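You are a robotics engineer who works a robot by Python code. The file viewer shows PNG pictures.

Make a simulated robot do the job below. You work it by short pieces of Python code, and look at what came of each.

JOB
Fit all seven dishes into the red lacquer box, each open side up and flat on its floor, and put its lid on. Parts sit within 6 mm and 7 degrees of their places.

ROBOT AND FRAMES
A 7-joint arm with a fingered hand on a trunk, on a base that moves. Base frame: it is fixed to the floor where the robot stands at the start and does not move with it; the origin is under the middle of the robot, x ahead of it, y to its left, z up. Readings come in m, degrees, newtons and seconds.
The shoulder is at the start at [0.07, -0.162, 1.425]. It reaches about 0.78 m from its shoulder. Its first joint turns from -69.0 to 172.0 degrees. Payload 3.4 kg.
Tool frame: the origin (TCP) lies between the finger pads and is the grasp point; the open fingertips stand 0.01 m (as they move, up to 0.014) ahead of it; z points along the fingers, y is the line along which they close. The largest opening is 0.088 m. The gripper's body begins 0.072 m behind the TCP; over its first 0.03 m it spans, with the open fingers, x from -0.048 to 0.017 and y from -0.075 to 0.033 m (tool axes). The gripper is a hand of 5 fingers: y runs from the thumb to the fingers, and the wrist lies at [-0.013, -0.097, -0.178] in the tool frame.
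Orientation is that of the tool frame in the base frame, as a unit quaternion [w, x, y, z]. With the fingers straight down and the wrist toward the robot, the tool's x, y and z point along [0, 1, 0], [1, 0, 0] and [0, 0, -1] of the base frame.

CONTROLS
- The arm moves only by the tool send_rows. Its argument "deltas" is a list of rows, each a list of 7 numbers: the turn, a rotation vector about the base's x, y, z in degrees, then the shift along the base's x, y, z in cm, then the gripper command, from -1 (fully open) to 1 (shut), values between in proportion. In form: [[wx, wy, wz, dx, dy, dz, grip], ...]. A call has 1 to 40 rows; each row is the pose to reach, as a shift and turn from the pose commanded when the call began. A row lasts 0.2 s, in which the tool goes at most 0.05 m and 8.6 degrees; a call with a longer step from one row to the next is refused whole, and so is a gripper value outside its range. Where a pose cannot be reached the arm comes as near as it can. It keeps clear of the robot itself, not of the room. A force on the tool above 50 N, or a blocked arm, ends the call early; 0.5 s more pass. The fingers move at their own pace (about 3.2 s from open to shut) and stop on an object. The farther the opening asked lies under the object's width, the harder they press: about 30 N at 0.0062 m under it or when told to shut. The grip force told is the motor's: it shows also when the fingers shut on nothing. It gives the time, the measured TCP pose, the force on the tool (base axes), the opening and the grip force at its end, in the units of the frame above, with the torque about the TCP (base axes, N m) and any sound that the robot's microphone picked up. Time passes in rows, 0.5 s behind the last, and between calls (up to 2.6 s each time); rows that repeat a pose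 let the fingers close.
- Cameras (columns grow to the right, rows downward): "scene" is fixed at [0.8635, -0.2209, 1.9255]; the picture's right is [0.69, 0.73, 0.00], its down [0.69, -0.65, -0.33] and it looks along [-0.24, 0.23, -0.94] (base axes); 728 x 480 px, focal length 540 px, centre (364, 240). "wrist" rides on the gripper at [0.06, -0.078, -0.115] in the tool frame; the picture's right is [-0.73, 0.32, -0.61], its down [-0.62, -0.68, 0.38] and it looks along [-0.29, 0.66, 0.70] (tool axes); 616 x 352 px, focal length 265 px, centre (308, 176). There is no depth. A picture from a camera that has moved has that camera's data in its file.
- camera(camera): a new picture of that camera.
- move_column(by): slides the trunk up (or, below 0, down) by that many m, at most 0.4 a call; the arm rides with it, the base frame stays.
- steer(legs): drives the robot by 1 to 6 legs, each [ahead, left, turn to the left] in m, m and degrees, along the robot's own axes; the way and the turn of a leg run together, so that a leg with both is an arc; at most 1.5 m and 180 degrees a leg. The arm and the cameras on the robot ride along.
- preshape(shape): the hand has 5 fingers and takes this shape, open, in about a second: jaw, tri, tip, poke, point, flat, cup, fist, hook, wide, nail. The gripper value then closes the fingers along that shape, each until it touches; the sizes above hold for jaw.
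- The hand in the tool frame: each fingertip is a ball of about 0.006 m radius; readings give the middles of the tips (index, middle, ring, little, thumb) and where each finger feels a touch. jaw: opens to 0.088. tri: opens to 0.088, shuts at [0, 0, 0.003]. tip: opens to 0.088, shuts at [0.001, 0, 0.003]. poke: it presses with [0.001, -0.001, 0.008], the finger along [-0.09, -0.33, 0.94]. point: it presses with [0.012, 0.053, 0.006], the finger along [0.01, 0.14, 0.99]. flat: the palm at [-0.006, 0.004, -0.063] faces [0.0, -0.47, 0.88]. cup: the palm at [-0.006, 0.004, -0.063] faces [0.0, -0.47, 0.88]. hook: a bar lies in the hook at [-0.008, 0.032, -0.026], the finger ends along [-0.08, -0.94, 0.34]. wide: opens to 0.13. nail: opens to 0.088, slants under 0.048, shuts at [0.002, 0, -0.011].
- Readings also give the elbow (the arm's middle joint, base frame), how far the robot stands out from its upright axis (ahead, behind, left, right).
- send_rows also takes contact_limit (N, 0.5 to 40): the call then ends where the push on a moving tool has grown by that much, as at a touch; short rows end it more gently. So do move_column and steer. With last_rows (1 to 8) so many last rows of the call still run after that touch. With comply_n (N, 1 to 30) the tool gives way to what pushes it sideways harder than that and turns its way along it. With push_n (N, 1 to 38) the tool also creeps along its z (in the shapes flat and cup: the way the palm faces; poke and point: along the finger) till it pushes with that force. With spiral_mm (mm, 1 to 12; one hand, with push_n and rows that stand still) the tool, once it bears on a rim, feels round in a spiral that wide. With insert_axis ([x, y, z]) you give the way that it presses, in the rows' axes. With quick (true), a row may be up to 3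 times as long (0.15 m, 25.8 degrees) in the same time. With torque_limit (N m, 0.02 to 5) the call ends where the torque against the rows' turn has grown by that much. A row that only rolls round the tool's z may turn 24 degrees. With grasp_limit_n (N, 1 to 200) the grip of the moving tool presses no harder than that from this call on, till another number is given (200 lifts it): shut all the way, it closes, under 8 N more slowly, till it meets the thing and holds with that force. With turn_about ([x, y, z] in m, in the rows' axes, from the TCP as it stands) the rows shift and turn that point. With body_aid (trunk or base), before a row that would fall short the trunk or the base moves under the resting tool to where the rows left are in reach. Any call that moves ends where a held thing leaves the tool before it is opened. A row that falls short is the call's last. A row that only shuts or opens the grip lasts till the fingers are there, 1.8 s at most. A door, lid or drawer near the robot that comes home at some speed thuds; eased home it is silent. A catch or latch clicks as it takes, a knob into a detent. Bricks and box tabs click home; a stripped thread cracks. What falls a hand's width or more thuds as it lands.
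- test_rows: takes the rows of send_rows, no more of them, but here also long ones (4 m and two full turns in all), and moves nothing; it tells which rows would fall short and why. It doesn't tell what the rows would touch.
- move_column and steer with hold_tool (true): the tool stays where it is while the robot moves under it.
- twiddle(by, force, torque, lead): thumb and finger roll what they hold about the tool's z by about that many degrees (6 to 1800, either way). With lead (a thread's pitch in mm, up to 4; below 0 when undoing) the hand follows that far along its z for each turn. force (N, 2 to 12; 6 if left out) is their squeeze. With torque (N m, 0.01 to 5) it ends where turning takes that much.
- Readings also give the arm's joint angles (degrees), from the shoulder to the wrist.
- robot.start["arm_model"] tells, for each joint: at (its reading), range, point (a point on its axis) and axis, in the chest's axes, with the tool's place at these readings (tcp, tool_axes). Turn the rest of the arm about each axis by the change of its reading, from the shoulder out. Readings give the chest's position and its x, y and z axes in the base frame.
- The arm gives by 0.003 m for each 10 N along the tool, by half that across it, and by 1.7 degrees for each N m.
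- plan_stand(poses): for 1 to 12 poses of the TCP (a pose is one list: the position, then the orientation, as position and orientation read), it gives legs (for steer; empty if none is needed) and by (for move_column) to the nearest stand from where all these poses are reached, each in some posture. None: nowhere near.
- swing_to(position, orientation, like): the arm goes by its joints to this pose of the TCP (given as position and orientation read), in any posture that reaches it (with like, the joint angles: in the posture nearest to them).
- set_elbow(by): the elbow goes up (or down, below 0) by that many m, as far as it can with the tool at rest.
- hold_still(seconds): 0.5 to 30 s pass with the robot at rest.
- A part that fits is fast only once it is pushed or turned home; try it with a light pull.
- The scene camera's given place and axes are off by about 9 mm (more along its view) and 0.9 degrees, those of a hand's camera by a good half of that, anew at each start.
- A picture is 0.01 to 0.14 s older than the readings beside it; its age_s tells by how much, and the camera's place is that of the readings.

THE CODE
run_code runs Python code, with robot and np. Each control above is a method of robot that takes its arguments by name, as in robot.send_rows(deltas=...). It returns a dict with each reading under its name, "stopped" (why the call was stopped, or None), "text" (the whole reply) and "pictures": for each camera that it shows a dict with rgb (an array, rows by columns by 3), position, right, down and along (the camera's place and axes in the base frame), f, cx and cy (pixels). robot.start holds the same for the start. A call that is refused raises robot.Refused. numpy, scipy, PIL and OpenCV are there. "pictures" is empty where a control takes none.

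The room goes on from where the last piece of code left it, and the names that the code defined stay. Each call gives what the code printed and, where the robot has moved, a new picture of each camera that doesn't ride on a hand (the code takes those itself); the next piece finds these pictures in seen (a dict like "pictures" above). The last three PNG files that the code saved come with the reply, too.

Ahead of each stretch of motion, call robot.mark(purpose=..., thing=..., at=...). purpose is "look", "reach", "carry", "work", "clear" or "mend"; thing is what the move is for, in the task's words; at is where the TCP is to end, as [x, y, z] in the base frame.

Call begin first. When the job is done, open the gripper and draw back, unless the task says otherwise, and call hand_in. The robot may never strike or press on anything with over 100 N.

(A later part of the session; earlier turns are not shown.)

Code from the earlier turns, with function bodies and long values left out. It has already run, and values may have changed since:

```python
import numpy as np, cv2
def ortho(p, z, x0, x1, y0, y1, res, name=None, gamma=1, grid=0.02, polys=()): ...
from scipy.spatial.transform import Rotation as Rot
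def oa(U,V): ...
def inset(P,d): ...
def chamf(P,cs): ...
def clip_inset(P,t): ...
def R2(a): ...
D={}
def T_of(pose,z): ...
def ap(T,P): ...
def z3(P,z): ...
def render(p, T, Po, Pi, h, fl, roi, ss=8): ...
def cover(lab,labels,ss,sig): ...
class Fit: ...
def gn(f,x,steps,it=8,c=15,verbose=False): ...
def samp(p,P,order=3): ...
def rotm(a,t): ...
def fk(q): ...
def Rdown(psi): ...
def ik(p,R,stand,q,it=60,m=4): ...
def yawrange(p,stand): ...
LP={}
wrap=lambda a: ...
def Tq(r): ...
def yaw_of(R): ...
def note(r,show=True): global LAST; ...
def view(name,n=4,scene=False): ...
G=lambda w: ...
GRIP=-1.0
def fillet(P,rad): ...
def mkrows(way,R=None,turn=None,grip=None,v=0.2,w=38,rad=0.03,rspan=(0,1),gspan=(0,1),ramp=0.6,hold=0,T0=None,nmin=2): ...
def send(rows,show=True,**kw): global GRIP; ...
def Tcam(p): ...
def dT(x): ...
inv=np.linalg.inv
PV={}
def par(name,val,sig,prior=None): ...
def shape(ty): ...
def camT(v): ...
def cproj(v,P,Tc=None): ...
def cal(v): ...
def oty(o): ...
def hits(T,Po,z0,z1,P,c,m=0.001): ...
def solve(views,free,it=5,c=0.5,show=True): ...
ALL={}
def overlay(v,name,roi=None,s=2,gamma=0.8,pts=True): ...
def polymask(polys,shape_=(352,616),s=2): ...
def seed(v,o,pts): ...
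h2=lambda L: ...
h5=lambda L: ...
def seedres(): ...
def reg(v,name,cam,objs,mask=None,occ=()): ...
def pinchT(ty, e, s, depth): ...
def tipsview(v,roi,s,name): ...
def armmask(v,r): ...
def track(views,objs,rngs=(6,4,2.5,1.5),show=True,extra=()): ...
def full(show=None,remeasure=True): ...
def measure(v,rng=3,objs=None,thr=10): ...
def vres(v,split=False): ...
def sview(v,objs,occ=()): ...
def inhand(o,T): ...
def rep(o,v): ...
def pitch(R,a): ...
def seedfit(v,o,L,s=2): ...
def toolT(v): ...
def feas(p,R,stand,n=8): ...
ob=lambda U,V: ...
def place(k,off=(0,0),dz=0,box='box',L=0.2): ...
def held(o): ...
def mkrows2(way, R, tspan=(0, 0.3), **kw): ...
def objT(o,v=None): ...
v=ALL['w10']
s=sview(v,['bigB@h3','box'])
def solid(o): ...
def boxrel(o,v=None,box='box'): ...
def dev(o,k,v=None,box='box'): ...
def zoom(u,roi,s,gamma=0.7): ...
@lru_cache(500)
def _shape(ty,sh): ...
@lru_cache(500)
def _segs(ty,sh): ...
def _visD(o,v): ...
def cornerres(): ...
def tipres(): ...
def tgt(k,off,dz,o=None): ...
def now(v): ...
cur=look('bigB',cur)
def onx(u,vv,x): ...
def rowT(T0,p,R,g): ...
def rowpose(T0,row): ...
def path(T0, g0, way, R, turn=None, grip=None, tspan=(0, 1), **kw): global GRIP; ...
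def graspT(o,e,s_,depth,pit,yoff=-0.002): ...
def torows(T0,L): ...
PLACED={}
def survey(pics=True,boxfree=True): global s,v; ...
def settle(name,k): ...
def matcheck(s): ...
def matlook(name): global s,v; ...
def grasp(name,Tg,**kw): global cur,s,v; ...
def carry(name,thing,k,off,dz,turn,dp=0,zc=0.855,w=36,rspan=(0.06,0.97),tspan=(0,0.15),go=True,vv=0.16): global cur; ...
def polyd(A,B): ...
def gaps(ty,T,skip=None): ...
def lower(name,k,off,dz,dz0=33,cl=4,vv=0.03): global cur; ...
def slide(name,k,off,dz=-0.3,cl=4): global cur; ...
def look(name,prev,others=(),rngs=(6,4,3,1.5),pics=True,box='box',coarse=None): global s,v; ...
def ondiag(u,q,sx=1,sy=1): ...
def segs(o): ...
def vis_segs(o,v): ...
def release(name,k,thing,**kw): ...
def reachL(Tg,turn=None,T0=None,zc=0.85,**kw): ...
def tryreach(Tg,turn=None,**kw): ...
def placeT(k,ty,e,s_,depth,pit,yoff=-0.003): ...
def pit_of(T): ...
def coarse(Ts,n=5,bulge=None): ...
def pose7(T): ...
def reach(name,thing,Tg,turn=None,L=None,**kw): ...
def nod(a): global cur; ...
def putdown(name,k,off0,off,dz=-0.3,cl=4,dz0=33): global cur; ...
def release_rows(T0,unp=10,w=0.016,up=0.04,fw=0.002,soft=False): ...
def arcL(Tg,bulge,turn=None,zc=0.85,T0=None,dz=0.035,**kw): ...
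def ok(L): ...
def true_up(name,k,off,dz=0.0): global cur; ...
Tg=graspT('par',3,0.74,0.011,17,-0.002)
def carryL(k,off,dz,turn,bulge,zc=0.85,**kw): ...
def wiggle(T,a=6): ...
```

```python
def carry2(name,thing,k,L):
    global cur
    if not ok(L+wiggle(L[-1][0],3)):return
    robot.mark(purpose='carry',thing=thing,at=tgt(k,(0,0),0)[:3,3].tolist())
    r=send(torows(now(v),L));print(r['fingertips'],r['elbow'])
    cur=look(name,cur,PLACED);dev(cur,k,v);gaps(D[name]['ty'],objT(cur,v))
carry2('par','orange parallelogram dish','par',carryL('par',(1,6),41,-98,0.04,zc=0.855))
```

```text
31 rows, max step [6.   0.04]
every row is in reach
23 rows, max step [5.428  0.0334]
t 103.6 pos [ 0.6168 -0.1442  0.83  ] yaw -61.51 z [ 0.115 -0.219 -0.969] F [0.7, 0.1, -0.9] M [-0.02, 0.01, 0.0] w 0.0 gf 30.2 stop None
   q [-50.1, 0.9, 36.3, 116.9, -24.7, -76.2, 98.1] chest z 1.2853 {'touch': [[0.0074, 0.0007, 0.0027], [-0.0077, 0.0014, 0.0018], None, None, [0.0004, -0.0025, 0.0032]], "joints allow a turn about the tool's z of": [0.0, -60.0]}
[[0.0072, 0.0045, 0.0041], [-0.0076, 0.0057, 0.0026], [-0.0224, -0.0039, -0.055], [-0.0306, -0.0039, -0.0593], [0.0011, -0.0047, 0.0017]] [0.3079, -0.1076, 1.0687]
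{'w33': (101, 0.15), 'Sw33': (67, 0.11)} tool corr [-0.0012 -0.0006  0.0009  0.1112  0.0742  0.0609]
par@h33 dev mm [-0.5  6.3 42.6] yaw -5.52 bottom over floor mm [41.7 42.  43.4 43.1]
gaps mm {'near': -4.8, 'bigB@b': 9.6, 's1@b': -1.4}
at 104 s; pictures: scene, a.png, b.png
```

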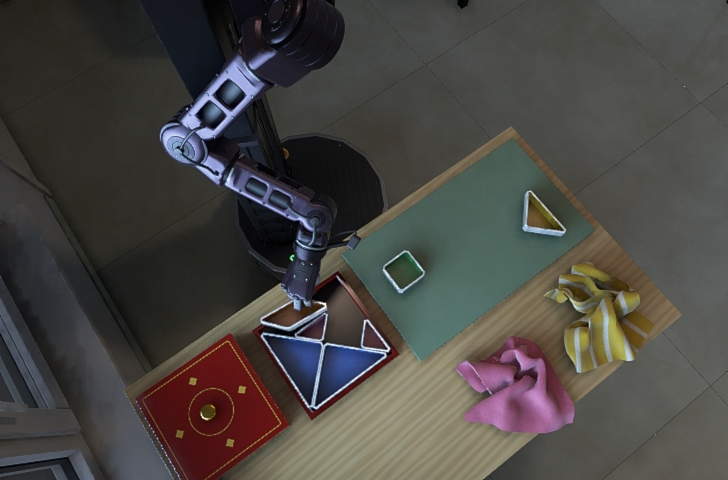

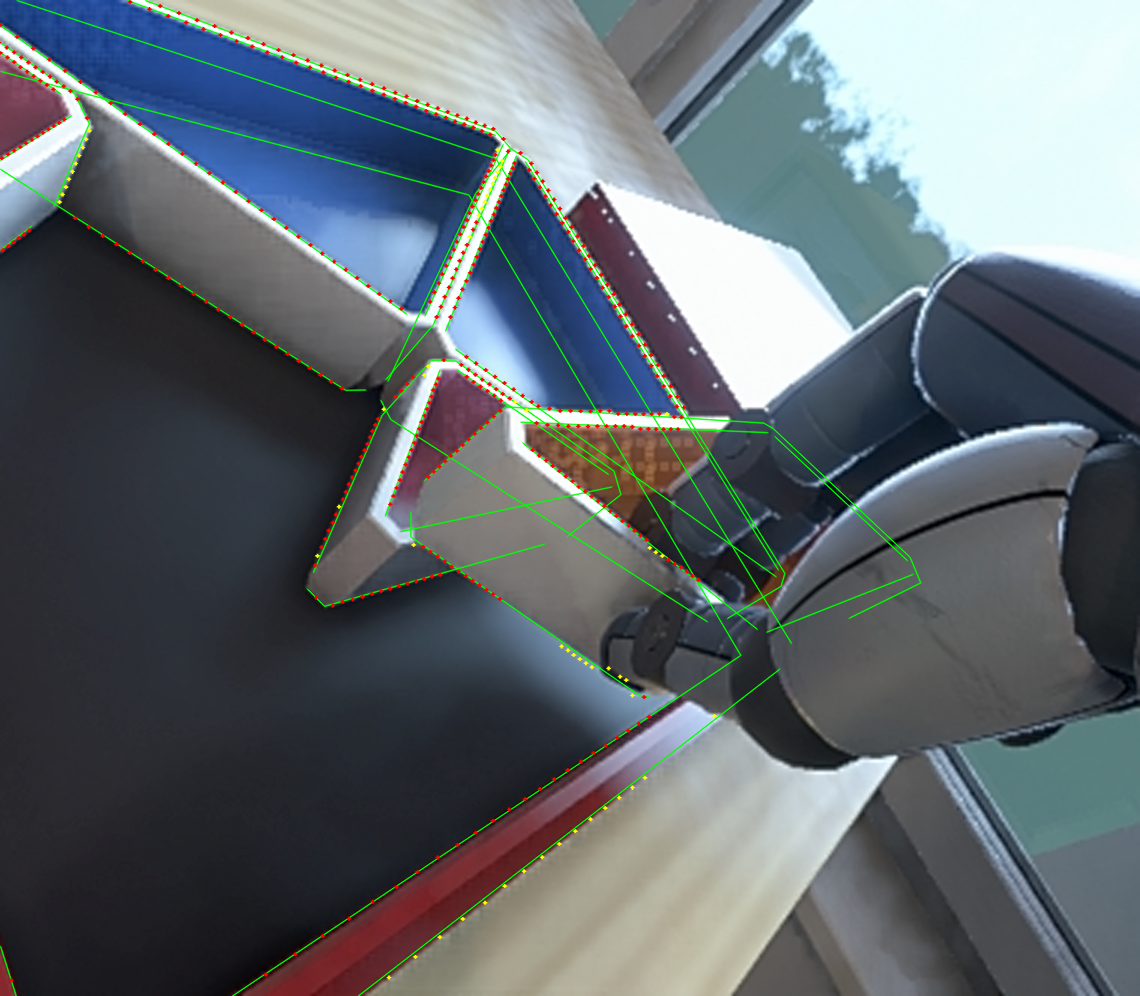

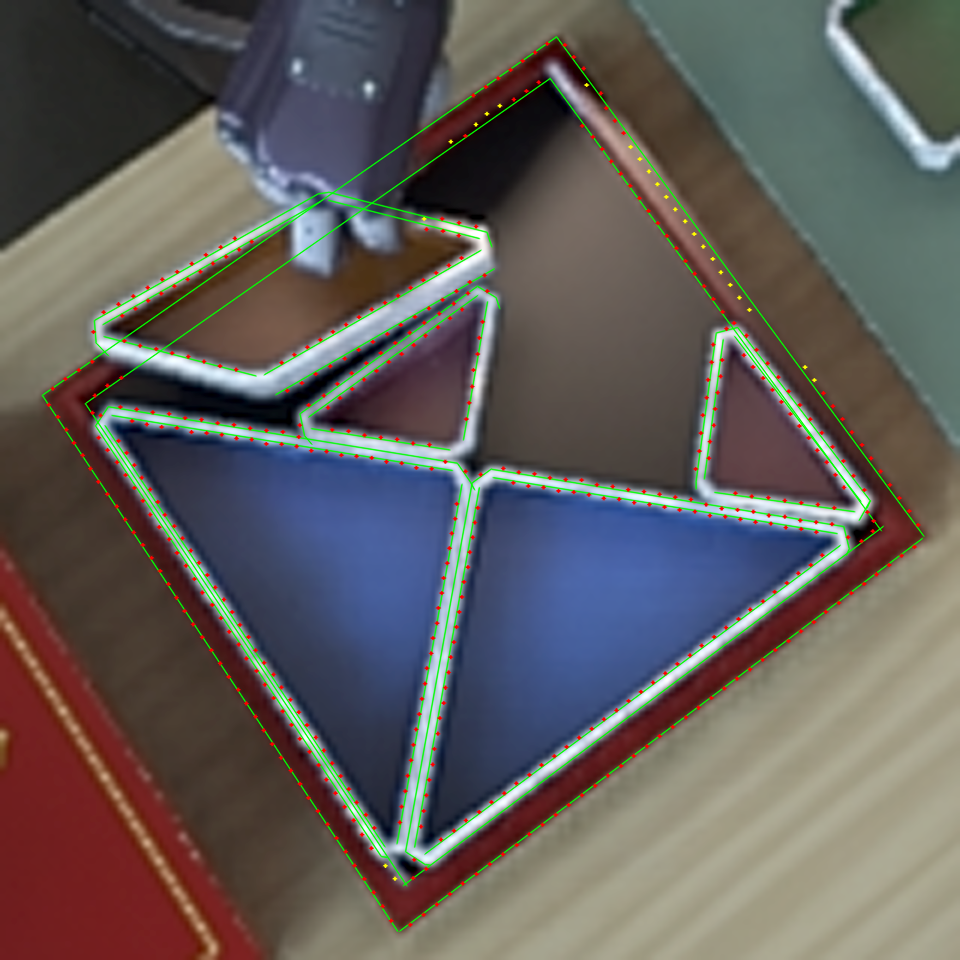

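```python
lower('par','par',(0.3,6),21,dz0=34,vv=0.02)
print(ap(inv(objT('box'))@now(v),np.r_[v['tips'][[0,1,4]],[[0,-0.012,-0.014],[0,-0.0135,0.0017],[0,-0.023,-0.0145]]])-[0,0,PV['boxd'][2]])
```

```text
gaps mm {'near': 1.9, 'bigB@b': 8.4, 's1@b': 3.1}
t 105.6 pos [ 0.614  -0.1462  0.8089] yaw -55.88 z [ 0.105 -0.201 -0.974] F [0.6, 0.0, -0.7] M [0.08, 0.0, -0.02] w 0.0 gf 30.1 stop None
   q [-51.4, 1.4, 34.5, 112.8, -24.9, -69.4, 97.6] chest z 1.2853 {'touch': [[0.0079, 0.0009, 0.0028], [-0.0076, 0.0019, 0.0017], None, None, [-0.0003, -0.0025, 0.003]], "joints allow a turn about the tool's z of": [0.0, -60.0]}
[[0.0072, 0.0045, 0.0041], [-0.0076, 0.0057, 0.0026], [-0.0224, -0.0039, -0.055], [-0.0306, -0.0039, -0.0593], [0.0011, -0.0047, 0.0017]]
{'w34': (109, 0.1), 'Sw34': (50, 0.11)} tool corr [-0.0001  0.0003 -0.0001  0.0555  0.0707 -0.0096]
par@h34 dev mm [-0.4  4.7 21.6] yaw -0.12 bottom over floor mm [21.6 21.9 21.6 21.4]
gaps mm {'near': 1.0, 'bigB@b': 8.1, 's1@b': 3.7}
[[-0.0773  0.0155  0.0209]
 [-0.0879  0.0052  0.023 ]
 [-0.0881  0.0187  0.0213]
 [-0.0957  0.0263  0.035 ]
 [-0.0946  0.0244  0.0194]
 [-0.1028  0.0344  0.033 ]]
at 106 s; pictures: scene, a.png, b.png
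```

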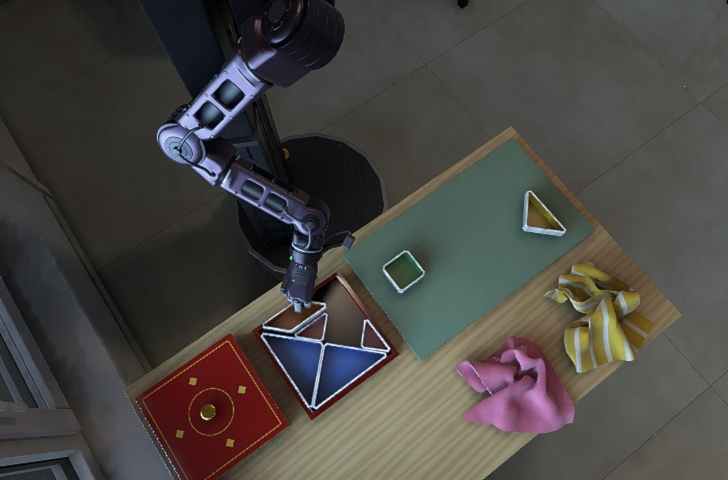

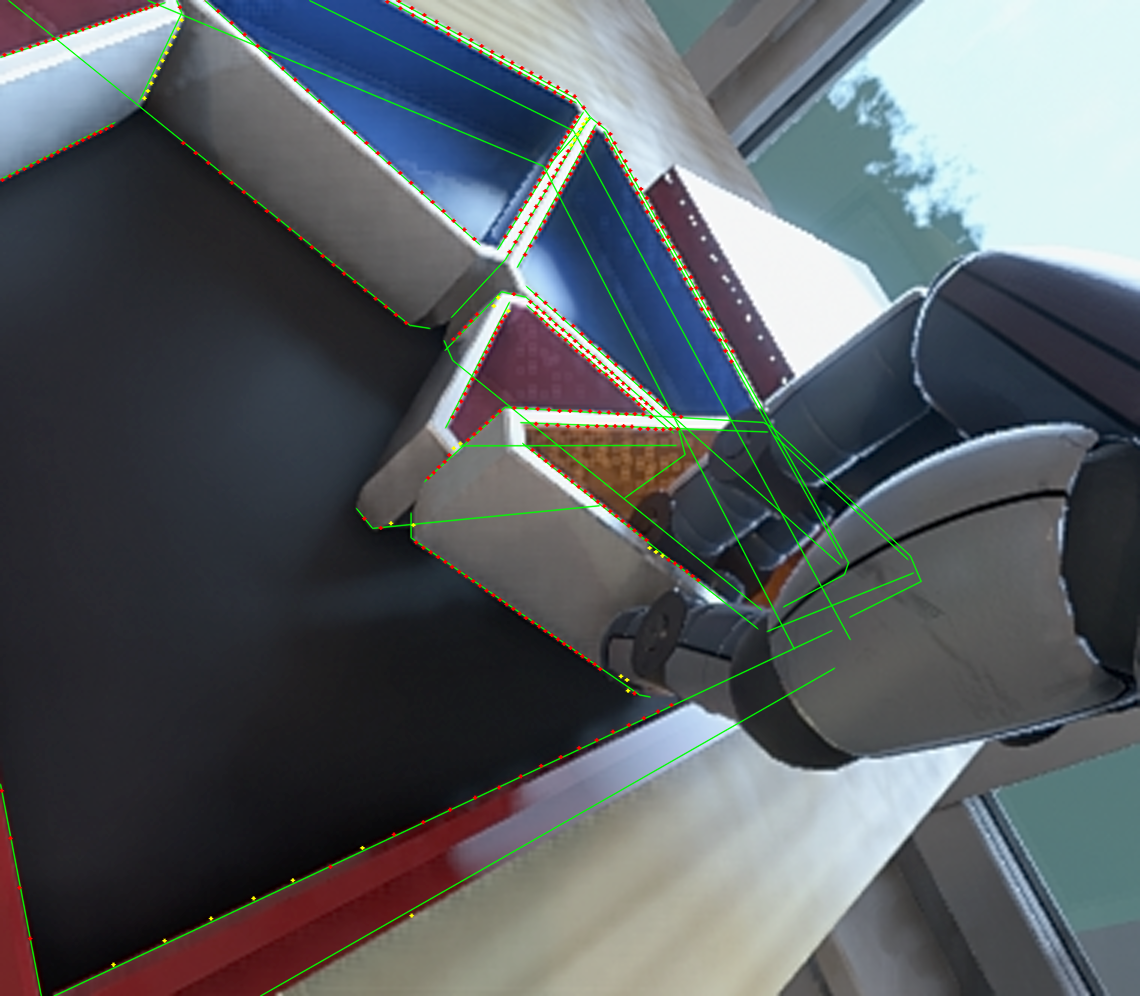

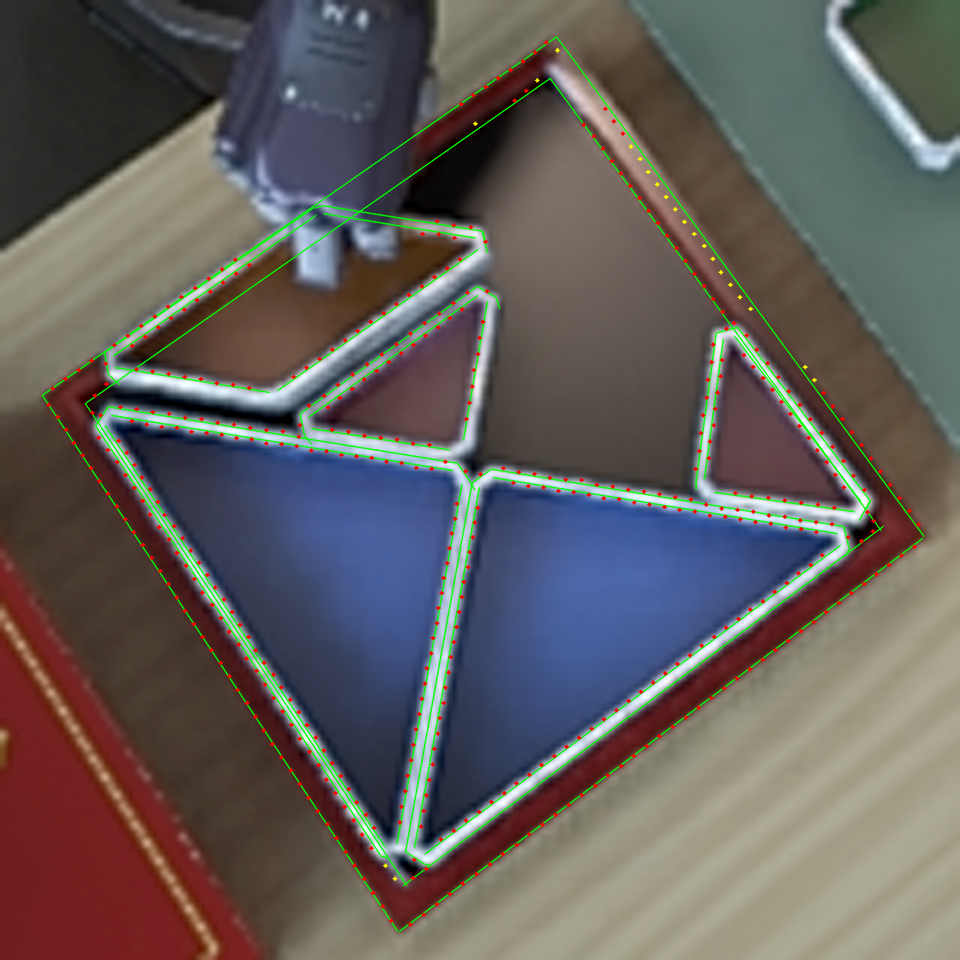

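```python
def finish(name,k,W,cl=4,vv=0.022):
    global cur
    gaps(D[name]['ty'],place(k,np.array(W[-1][:2])/1000))
    Ts=[tgt(k,w_[:2],w_[2]) for w_ in W]
    rows=mkrows([T[:3,3] for T in Ts],Ts[-1][:3,:3],v=vv,rspan=(0,0.3),rad=0.004,T0=now(v),ramp=0.4)
    t=robot.test_rows(deltas=rows)['text'].split('\n')[0];print(t)
    if not t.startswith('every'):return
    r=send(rows,contact_limit=cl);print(r['fingertips'])
    cur=look(name,cur,PLACED);dev(cur,k,v);gaps(D[name]['ty'],objT(cur,v))
finish('par','par',[(1,3,16),(1.3,-2.5,3),(1.3,-2.5,0.2)])
```

```text
gaps mm {'near': 2.9, 'right': 7.7, 'bigB@b': 1.7, 's1@b': 2.1}
every row is in reach
t 107.4 pos [ 0.6157 -0.1532  0.7872] yaw -55.88 z [ 0.105 -0.201 -0.974] F [0.4, 0.0, -0.6] M [0.05, -0.01, 0.02] w 0.0 gf 29.8 stop None
   q [-50.0, 2.4, 33.6, 106.9, -26.2, -66.0, 100.3] chest z 1.2853 {'touch': [[0.0075, 0.0004, 0.0026], [-0.0083, 0.0019, 0.0016], None, None, [-0.0003, -0.0017, 0.0034]], "joints allow a turn about the tool's z of": [0.0, -60.0]}
[[0.0072, 0.0045, 0.0041], [-0.0076, 0.0057, 0.0026], [-0.0224, -0.0039, -0.055], [-0.0306, -0.0039, -0.0593], [0.0011, -0.0047, 0.0017]]
{'w35': (98, 0.09), 'Sw35': (50, 0.12)} tool corr [-0.001  -0.      0.0003  0.1053  0.0837  0.0329]
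par@h35 dev mm [ 1.6 -1.9  0.1] yaw -0.16 bottom over floor mm [ 0.1  0.3  0.2 -0. ]
gaps mm {'near': 3.0, 'right': 8.3, 'bigB@b': 2.0, 's1@b': 1.6}
at 107 s; pictures: scene, a.png, b.png
```

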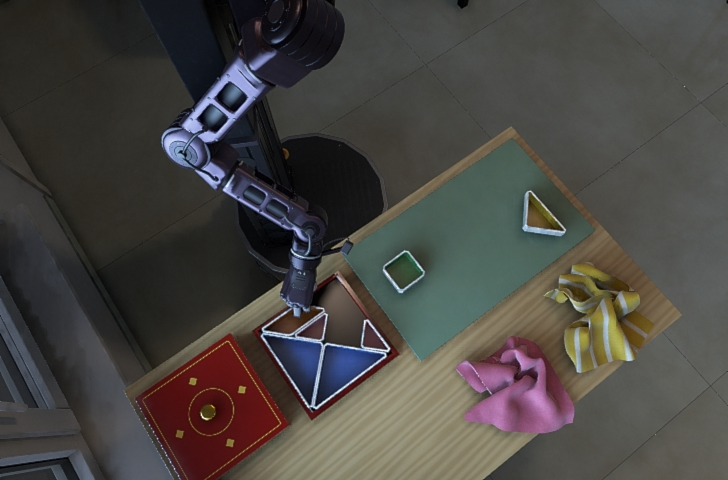

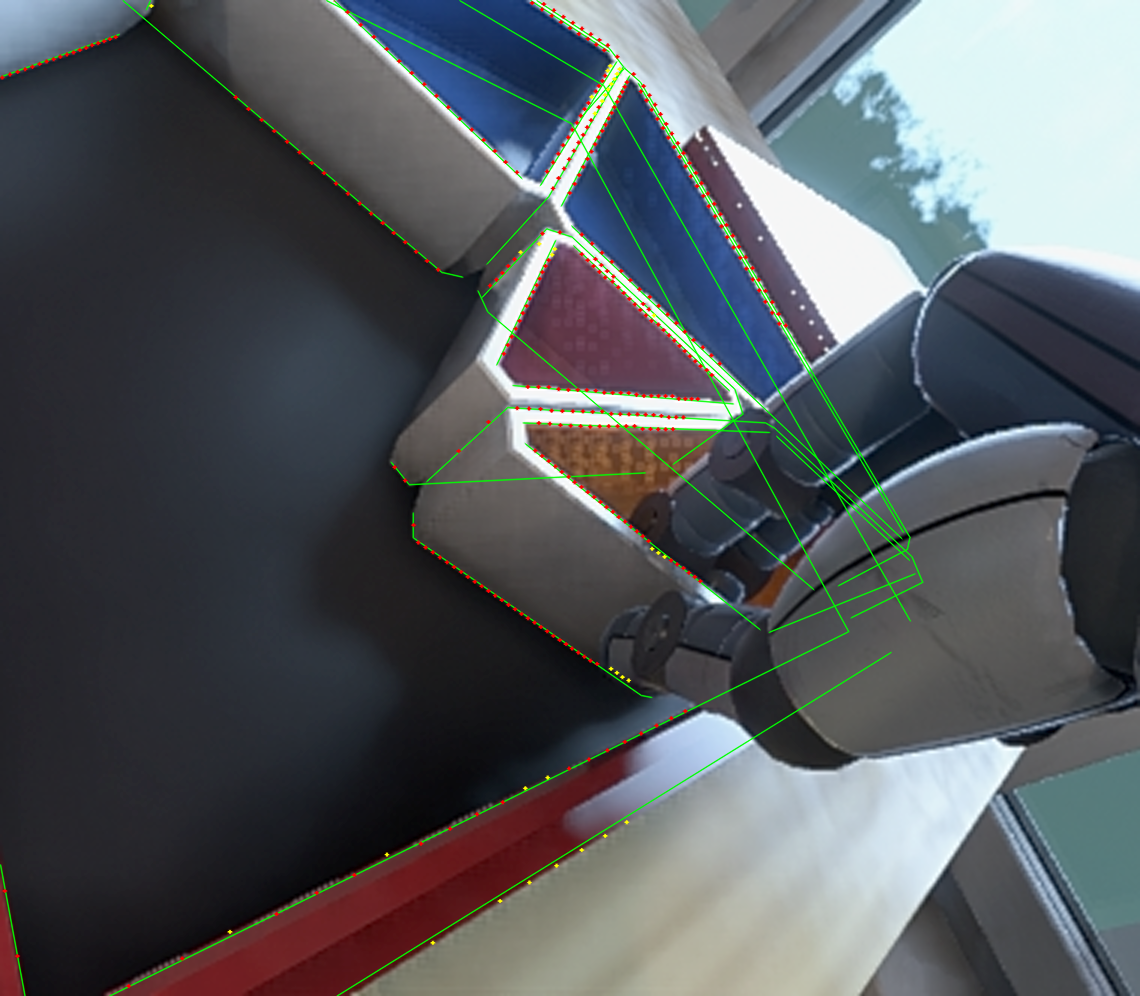

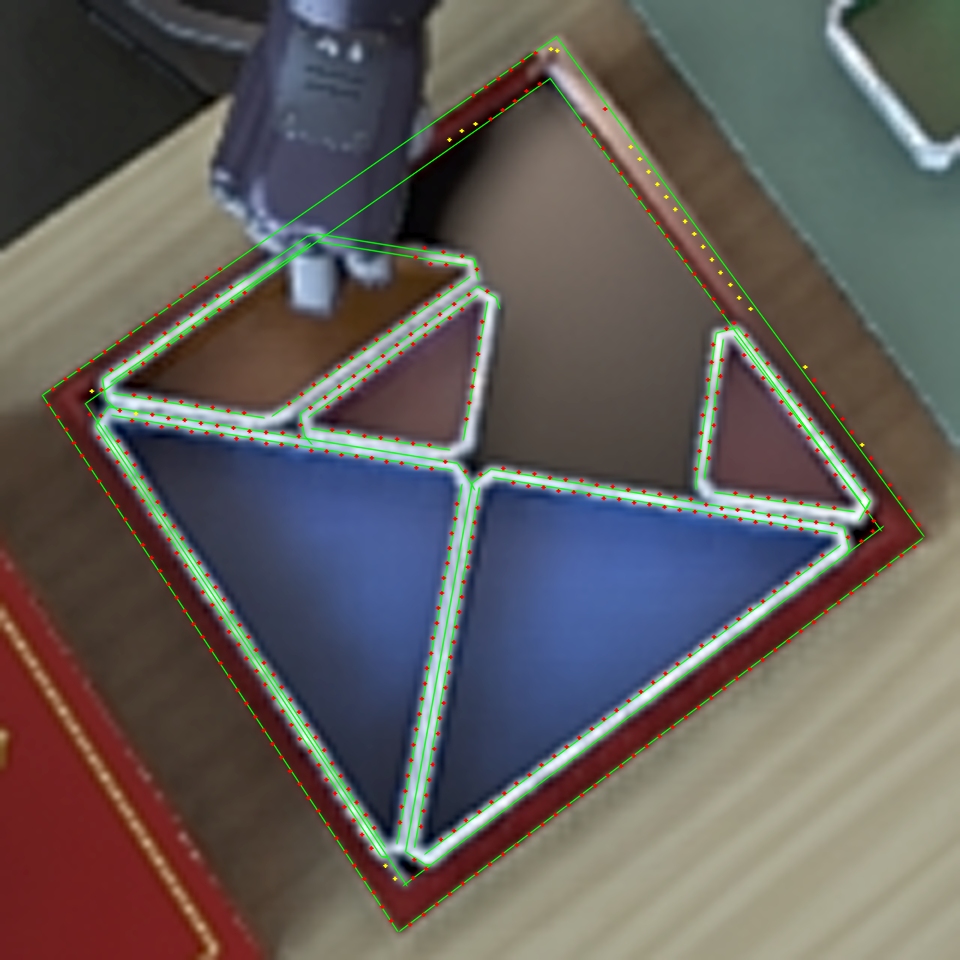

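```python
print(robot.test_rows(deltas=release_rows(now(v),unp=0,w=0.014,fw=0.002))['text'].split('\n')[0])
release('par','par','orange parallelogram dish',unp=0,w=0.014,fw=0.002);matcheck(s)
import shutil;shutil.copy('a.png','c.png')
Tg=graspT('sq',0,0.5,0.011,15,-0.002)
for b in(0,0.02,0.04,0.06):
    L=arcL(Tg,b,grip=G(0.017),zc=0.84)
    if ok(L+[(Tg,GRIP)]):print('bulge',b);break
```

```text
every row is in reach
t 109.9 pos [ 0.6164 -0.1535  0.8279] yaw -55.88 z [ 0.105 -0.201 -0.974] F [-0.8, -0.8, -0.5] M [-0.02, 0.0, 0.01] w 0.0148 gf 0.1 stop None
   q [-53.8, 2.0, 36.2, 116.2, -22.0, -70.7, 96.2] chest z 1.2853 {"joints allow a turn about the tool's z of": [10.0, -50.0]}
box moved [-0.4636  0.1148 -0.045 ] tool corr [-0.0005 -0.0001 -0.0007 -0.0221  0.0675 -0.0327] {'w36': (665, 0.14), 'Sw36': (531, 0.15)}
bigB@b dev mm [ 2.9 -1.2  0. ] yaw -0.08 bottom over floor mm [0. 0. 0.]
bigA@b dev mm [ 2.1 -2.2  0. ] yaw 0.03 bottom over floor mm [0. 0. 0.]
s1@b dev mm [ 1.9 -3.5  0. ] yaw 0.36 bottom over floor mm [0. 0. 0.]
s2@b dev mm [5.4 0.4 0. ] yaw 1.02 bottom over floor mm [0. 0. 0.]
par@b dev mm [ 2.2 -0.6  0. ] yaw 1.85 bottom over floor mm [0. 0. 0. 0.]
mat: {'sq': (52, 0.06), 'med': (85, 0.1)}
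10 rows, max step [7.6203 0.035 ]
every row is in reach
bulge 0
at 110 s; pictures: scene, a.png, b.png, c.png
```

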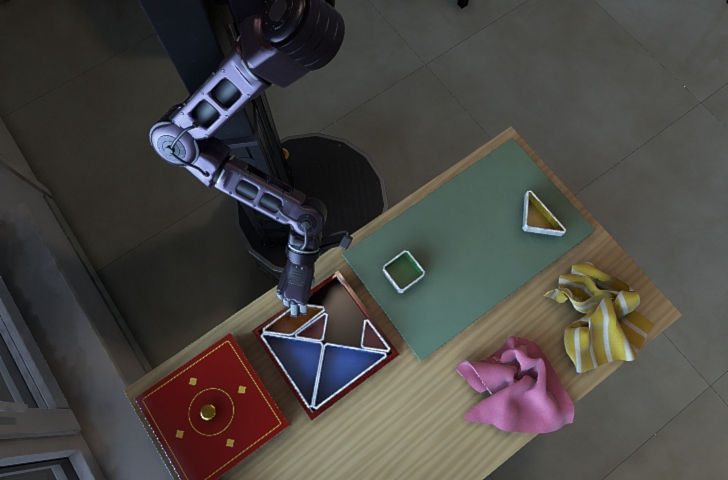

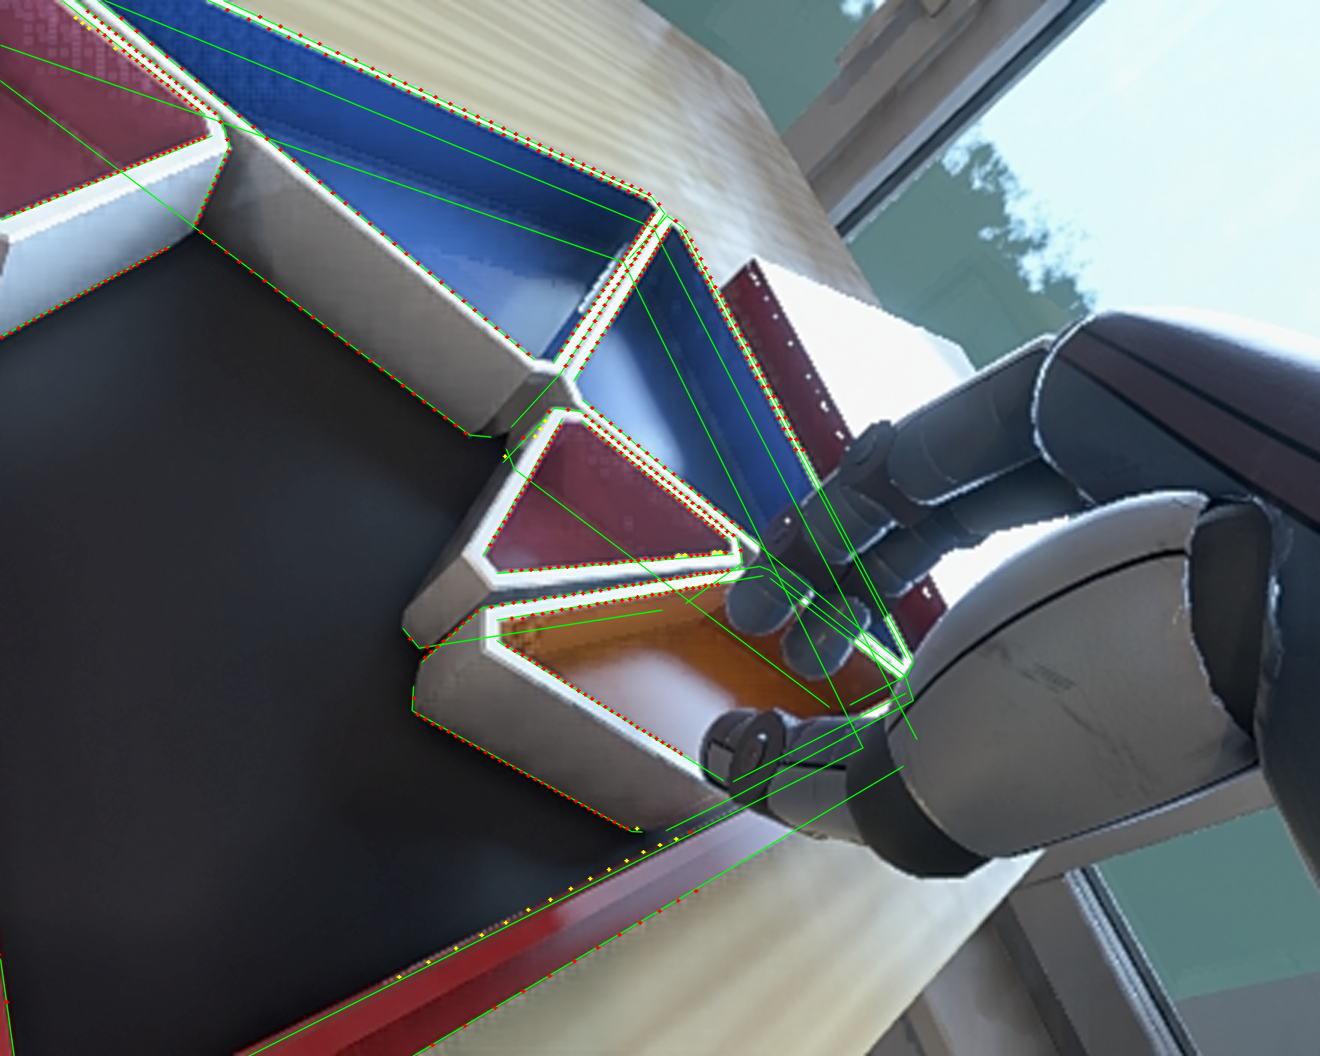

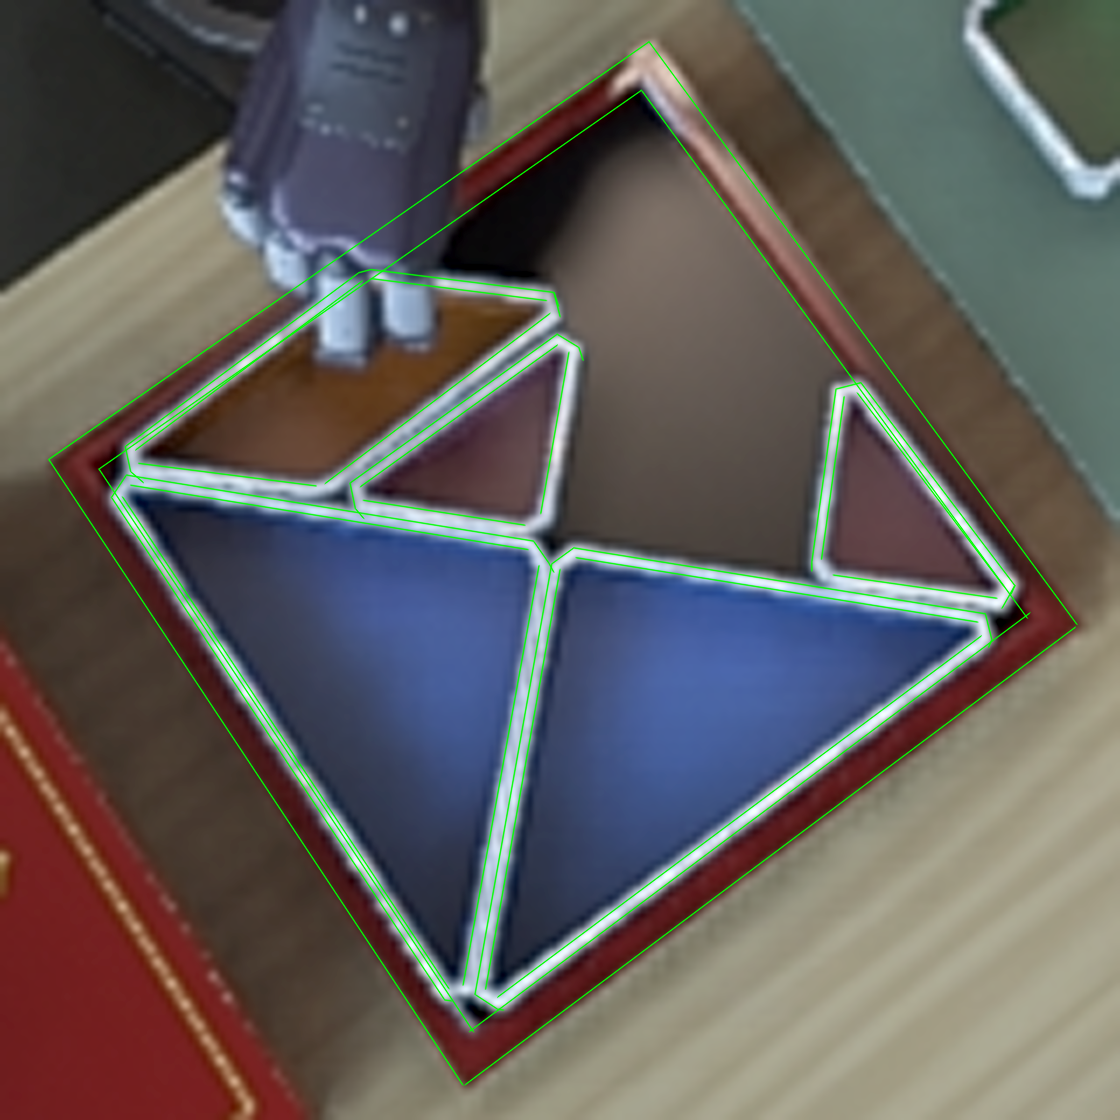

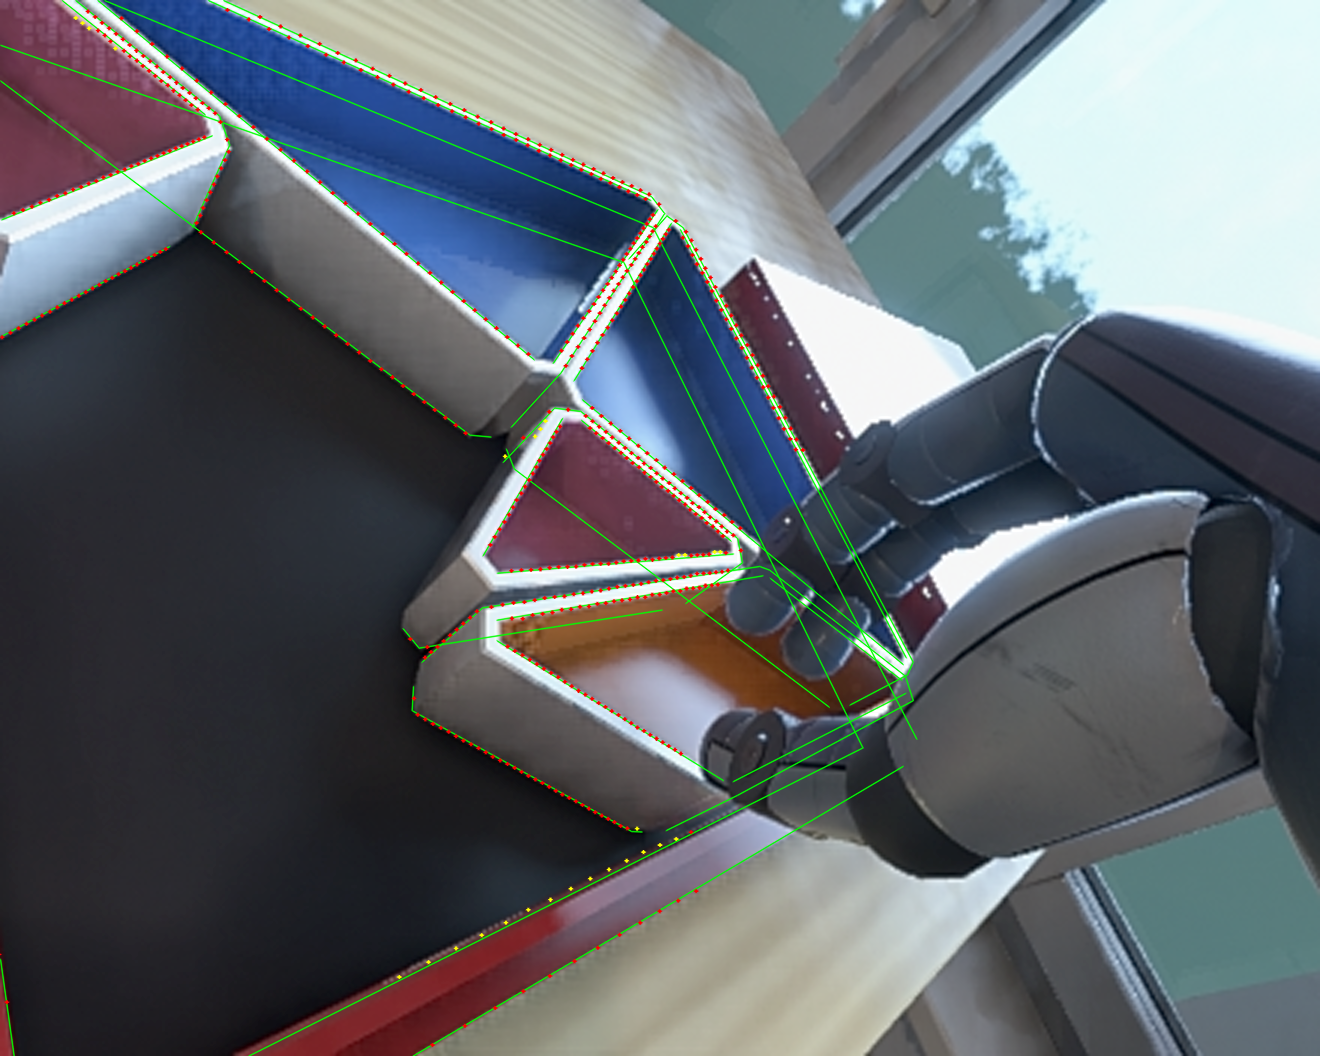

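```python
solve([u for u in ALL.values() if 'box' in u['objs']],['box'],it=2,show=False);track([v],[],(1.5,),show=False)
for o,k in PLACED.items():dev(o,k)
reach('sq','green square dish',Tg,L=arcL(Tg,0.01,grip=G(0.017),zc=0.84))
```

```text
bigB@b dev mm [ 2.4 -1.2  0. ] yaw -0.12 bottom over floor mm [0. 0. 0.]
bigA@b dev mm [ 1.6 -2.3  0. ] yaw -0.01 bottom over floor mm [0. 0. 0.]
s1@b dev mm [ 1.5 -3.4  0. ] yaw 0.32 bottom over floor mm [0. 0. 0.]
s2@b dev mm [5.  0.4 0. ] yaw 0.98 bottom over floor mm [0. 0. 0.]
par@b dev mm [ 1.7 -0.5  0. ] yaw 1.81 bottom over floor mm [0. 0. 0. 0.]
10 rows, max step [7.6187 0.035 ]
every row is in reach
9 rows, max step [7.6187 0.0346]
t 112.0 pos [0.6674 0.0573 0.8213] yaw -6.64 z [ 0.26  -0.029 -0.965] F [0.3, -0.3, 0.4] M [0.04, 0.04, 0.01] w 0.0167 gf 0.0 stop None
   q [-47.7, 15.4, 11.1, 120.5, -35.5, -57.1, 84.4] chest z 1.2854 {"joints allow a turn about the tool's z of": [30.0, -70.0]}
[[0.0068, 0.0141, 0.003], [-0.0069, 0.0143, 0.0028], [-0.0206, -0.006, -0.0468], [-0.0299, -0.007, -0.0522], [0.0005, -0.0157, 0.0028]] [0.3771, -0.1298, 1.0644]
n_w37 [ 0.0001 -0.0005  0.0004  0.0009  0.0174  0.002 ] +- [0.0001 0.0002 0.0003 0.086  0.0972 0.0925]
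{'w37': (94, 0.1)}
mat: {'sq': (32, 0.09), 'med': (85, 0.11)}
at 112 s; pictures: scene, a.png
```

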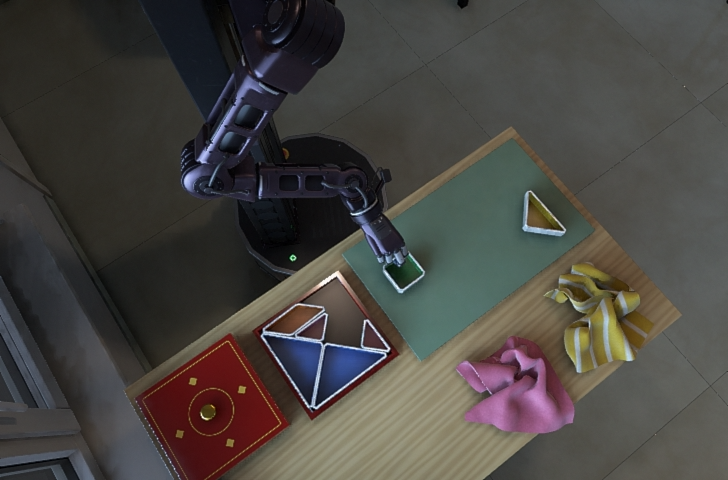

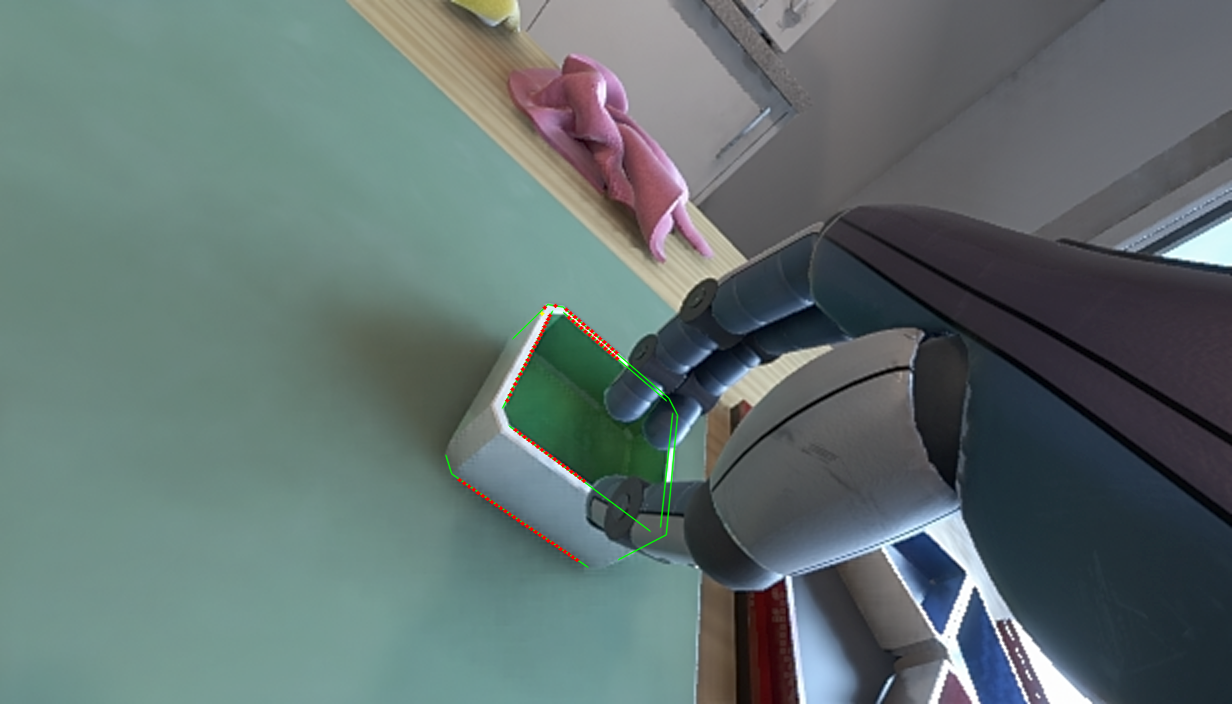

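```python
LP['sq'][2]-=90
grasp('sq',Tg)
print(yaw_of(tgt('sq',(0,0),0)))
if LAST['grip_force']>20 and sum(t is not None for t in LAST.get('touch',[]))>=3 and abs(yaw_of(tgt('sq',(0,0),0))+52)<15:
    carry2('sq','green square dish','sq',carryL('sq',(-2,4),41,-45,0.02,zc=0.85,v=0.13,rspan=(0.12,0.95)))
```

```text
9 rows, max step [0.0456 0.0092]
t 114.7 pos [0.6677 0.0548 0.7865] yaw -6.81 z [ 0.258 -0.028 -0.966] F [0.0, -0.9, 0.1] M [0.02, -0.03, -0.03] w 0.0 gf 30.1 stop None
   q [-44.6, 13.3, 10.6, 111.5, -39.6, -51.3, 87.9] chest z 1.2854 {'mean force': [0.27, -0.14, 0.26], 'touch': [[0.0068, 0.002, 0.0029], [-0.0076, 0.0026, 0.0019], None, None, [0.0001, -0.0016, 0.0028]], "joints allow a turn about the tool's z of": [30.0, -300.0]}
[[0.0074, 0.004, 0.004], [-0.0065, 0.005, 0.0031], [-0.0202, -0.0058, -0.0488], [-0.0297, -0.0071, -0.0545], [0.0001, -0.0045, 0.0025]]
sq@h38 [-0.0002 -0.0013  0.0008  0.0895 -0.2845  2.1051] +- [0.0001 0.0002 0.0002 0.1311 0.2141 0.2374]
n_w38 [ 0.  0. -0. -0.  0.  0.] +- [0.0006 0.0006 0.0006 0.1    0.1    0.1   ]
{'w38': (104, 0.11), 'Sw38': (118, 0.1)}
sq@h38 pos [0.7006 0.0517 0.7998] yaw -94.60 tilt(dir of up) deg [-0.06  0.29] bottom z [0.7698 0.7701 0.7702 0.7699]
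tips in dish [[-0.0066 -0.0284 -0.015 ]
 [ 0.0074 -0.0282 -0.014 ]
 [ 0.0004 -0.0373 -0.0158]]
-54.35690071981325
20 rows, max step [6.524 0.04 ]
every row is in reach
12 rows, max step [6.524  0.0244]
t 117.4 pos [ 0.681  -0.0925  0.8254] yaw -54.47 z [ 0.155 -0.203 -0.967] F [0.1, 0.2, -1.6] M [0.05, 0.04, 0.0] w 0.0 gf 30.1 stop None
   q [-41.2, 7.9, 32.9, 113.7, -26.0, -78.9, 93.1] chest z 1.2845 {'touch': [[0.0069, 0.0012, 0.0038], [-0.0068, 0.002, 0.0019], None, None, [0.0, -0.0021, 0.0025]], "joints allow a turn about the tool's z of": [0.0, -70.0]}
[[0.0074, 0.004, 0.004], [-0.0065, 0.005, 0.0031], [-0.0216, -0.0041, -0.0554], [-0.0314, -0.005, -0.0586], [-0.0015, -0.0051, 0.0021]] [0.3604, -0.0998, 1.0383]
{'w39': (124, 0.14), 'Sw39': (44, 0.15)} tool corr [-0.0003 -0.0001 -0.      0.0383 -0.0362  0.1215]
sq@h39 dev mm [-0.5  5.5 40.3] yaw 3.16 bottom over floor mm [39.3 40.8 41.3 39.8]
gaps mm {'left': 0.4, 'bigA@b': 7.6, 's1@b': 6.4, 's2@b': 1.1}
at 117 s; pictures: scene, a.png, b.png
```

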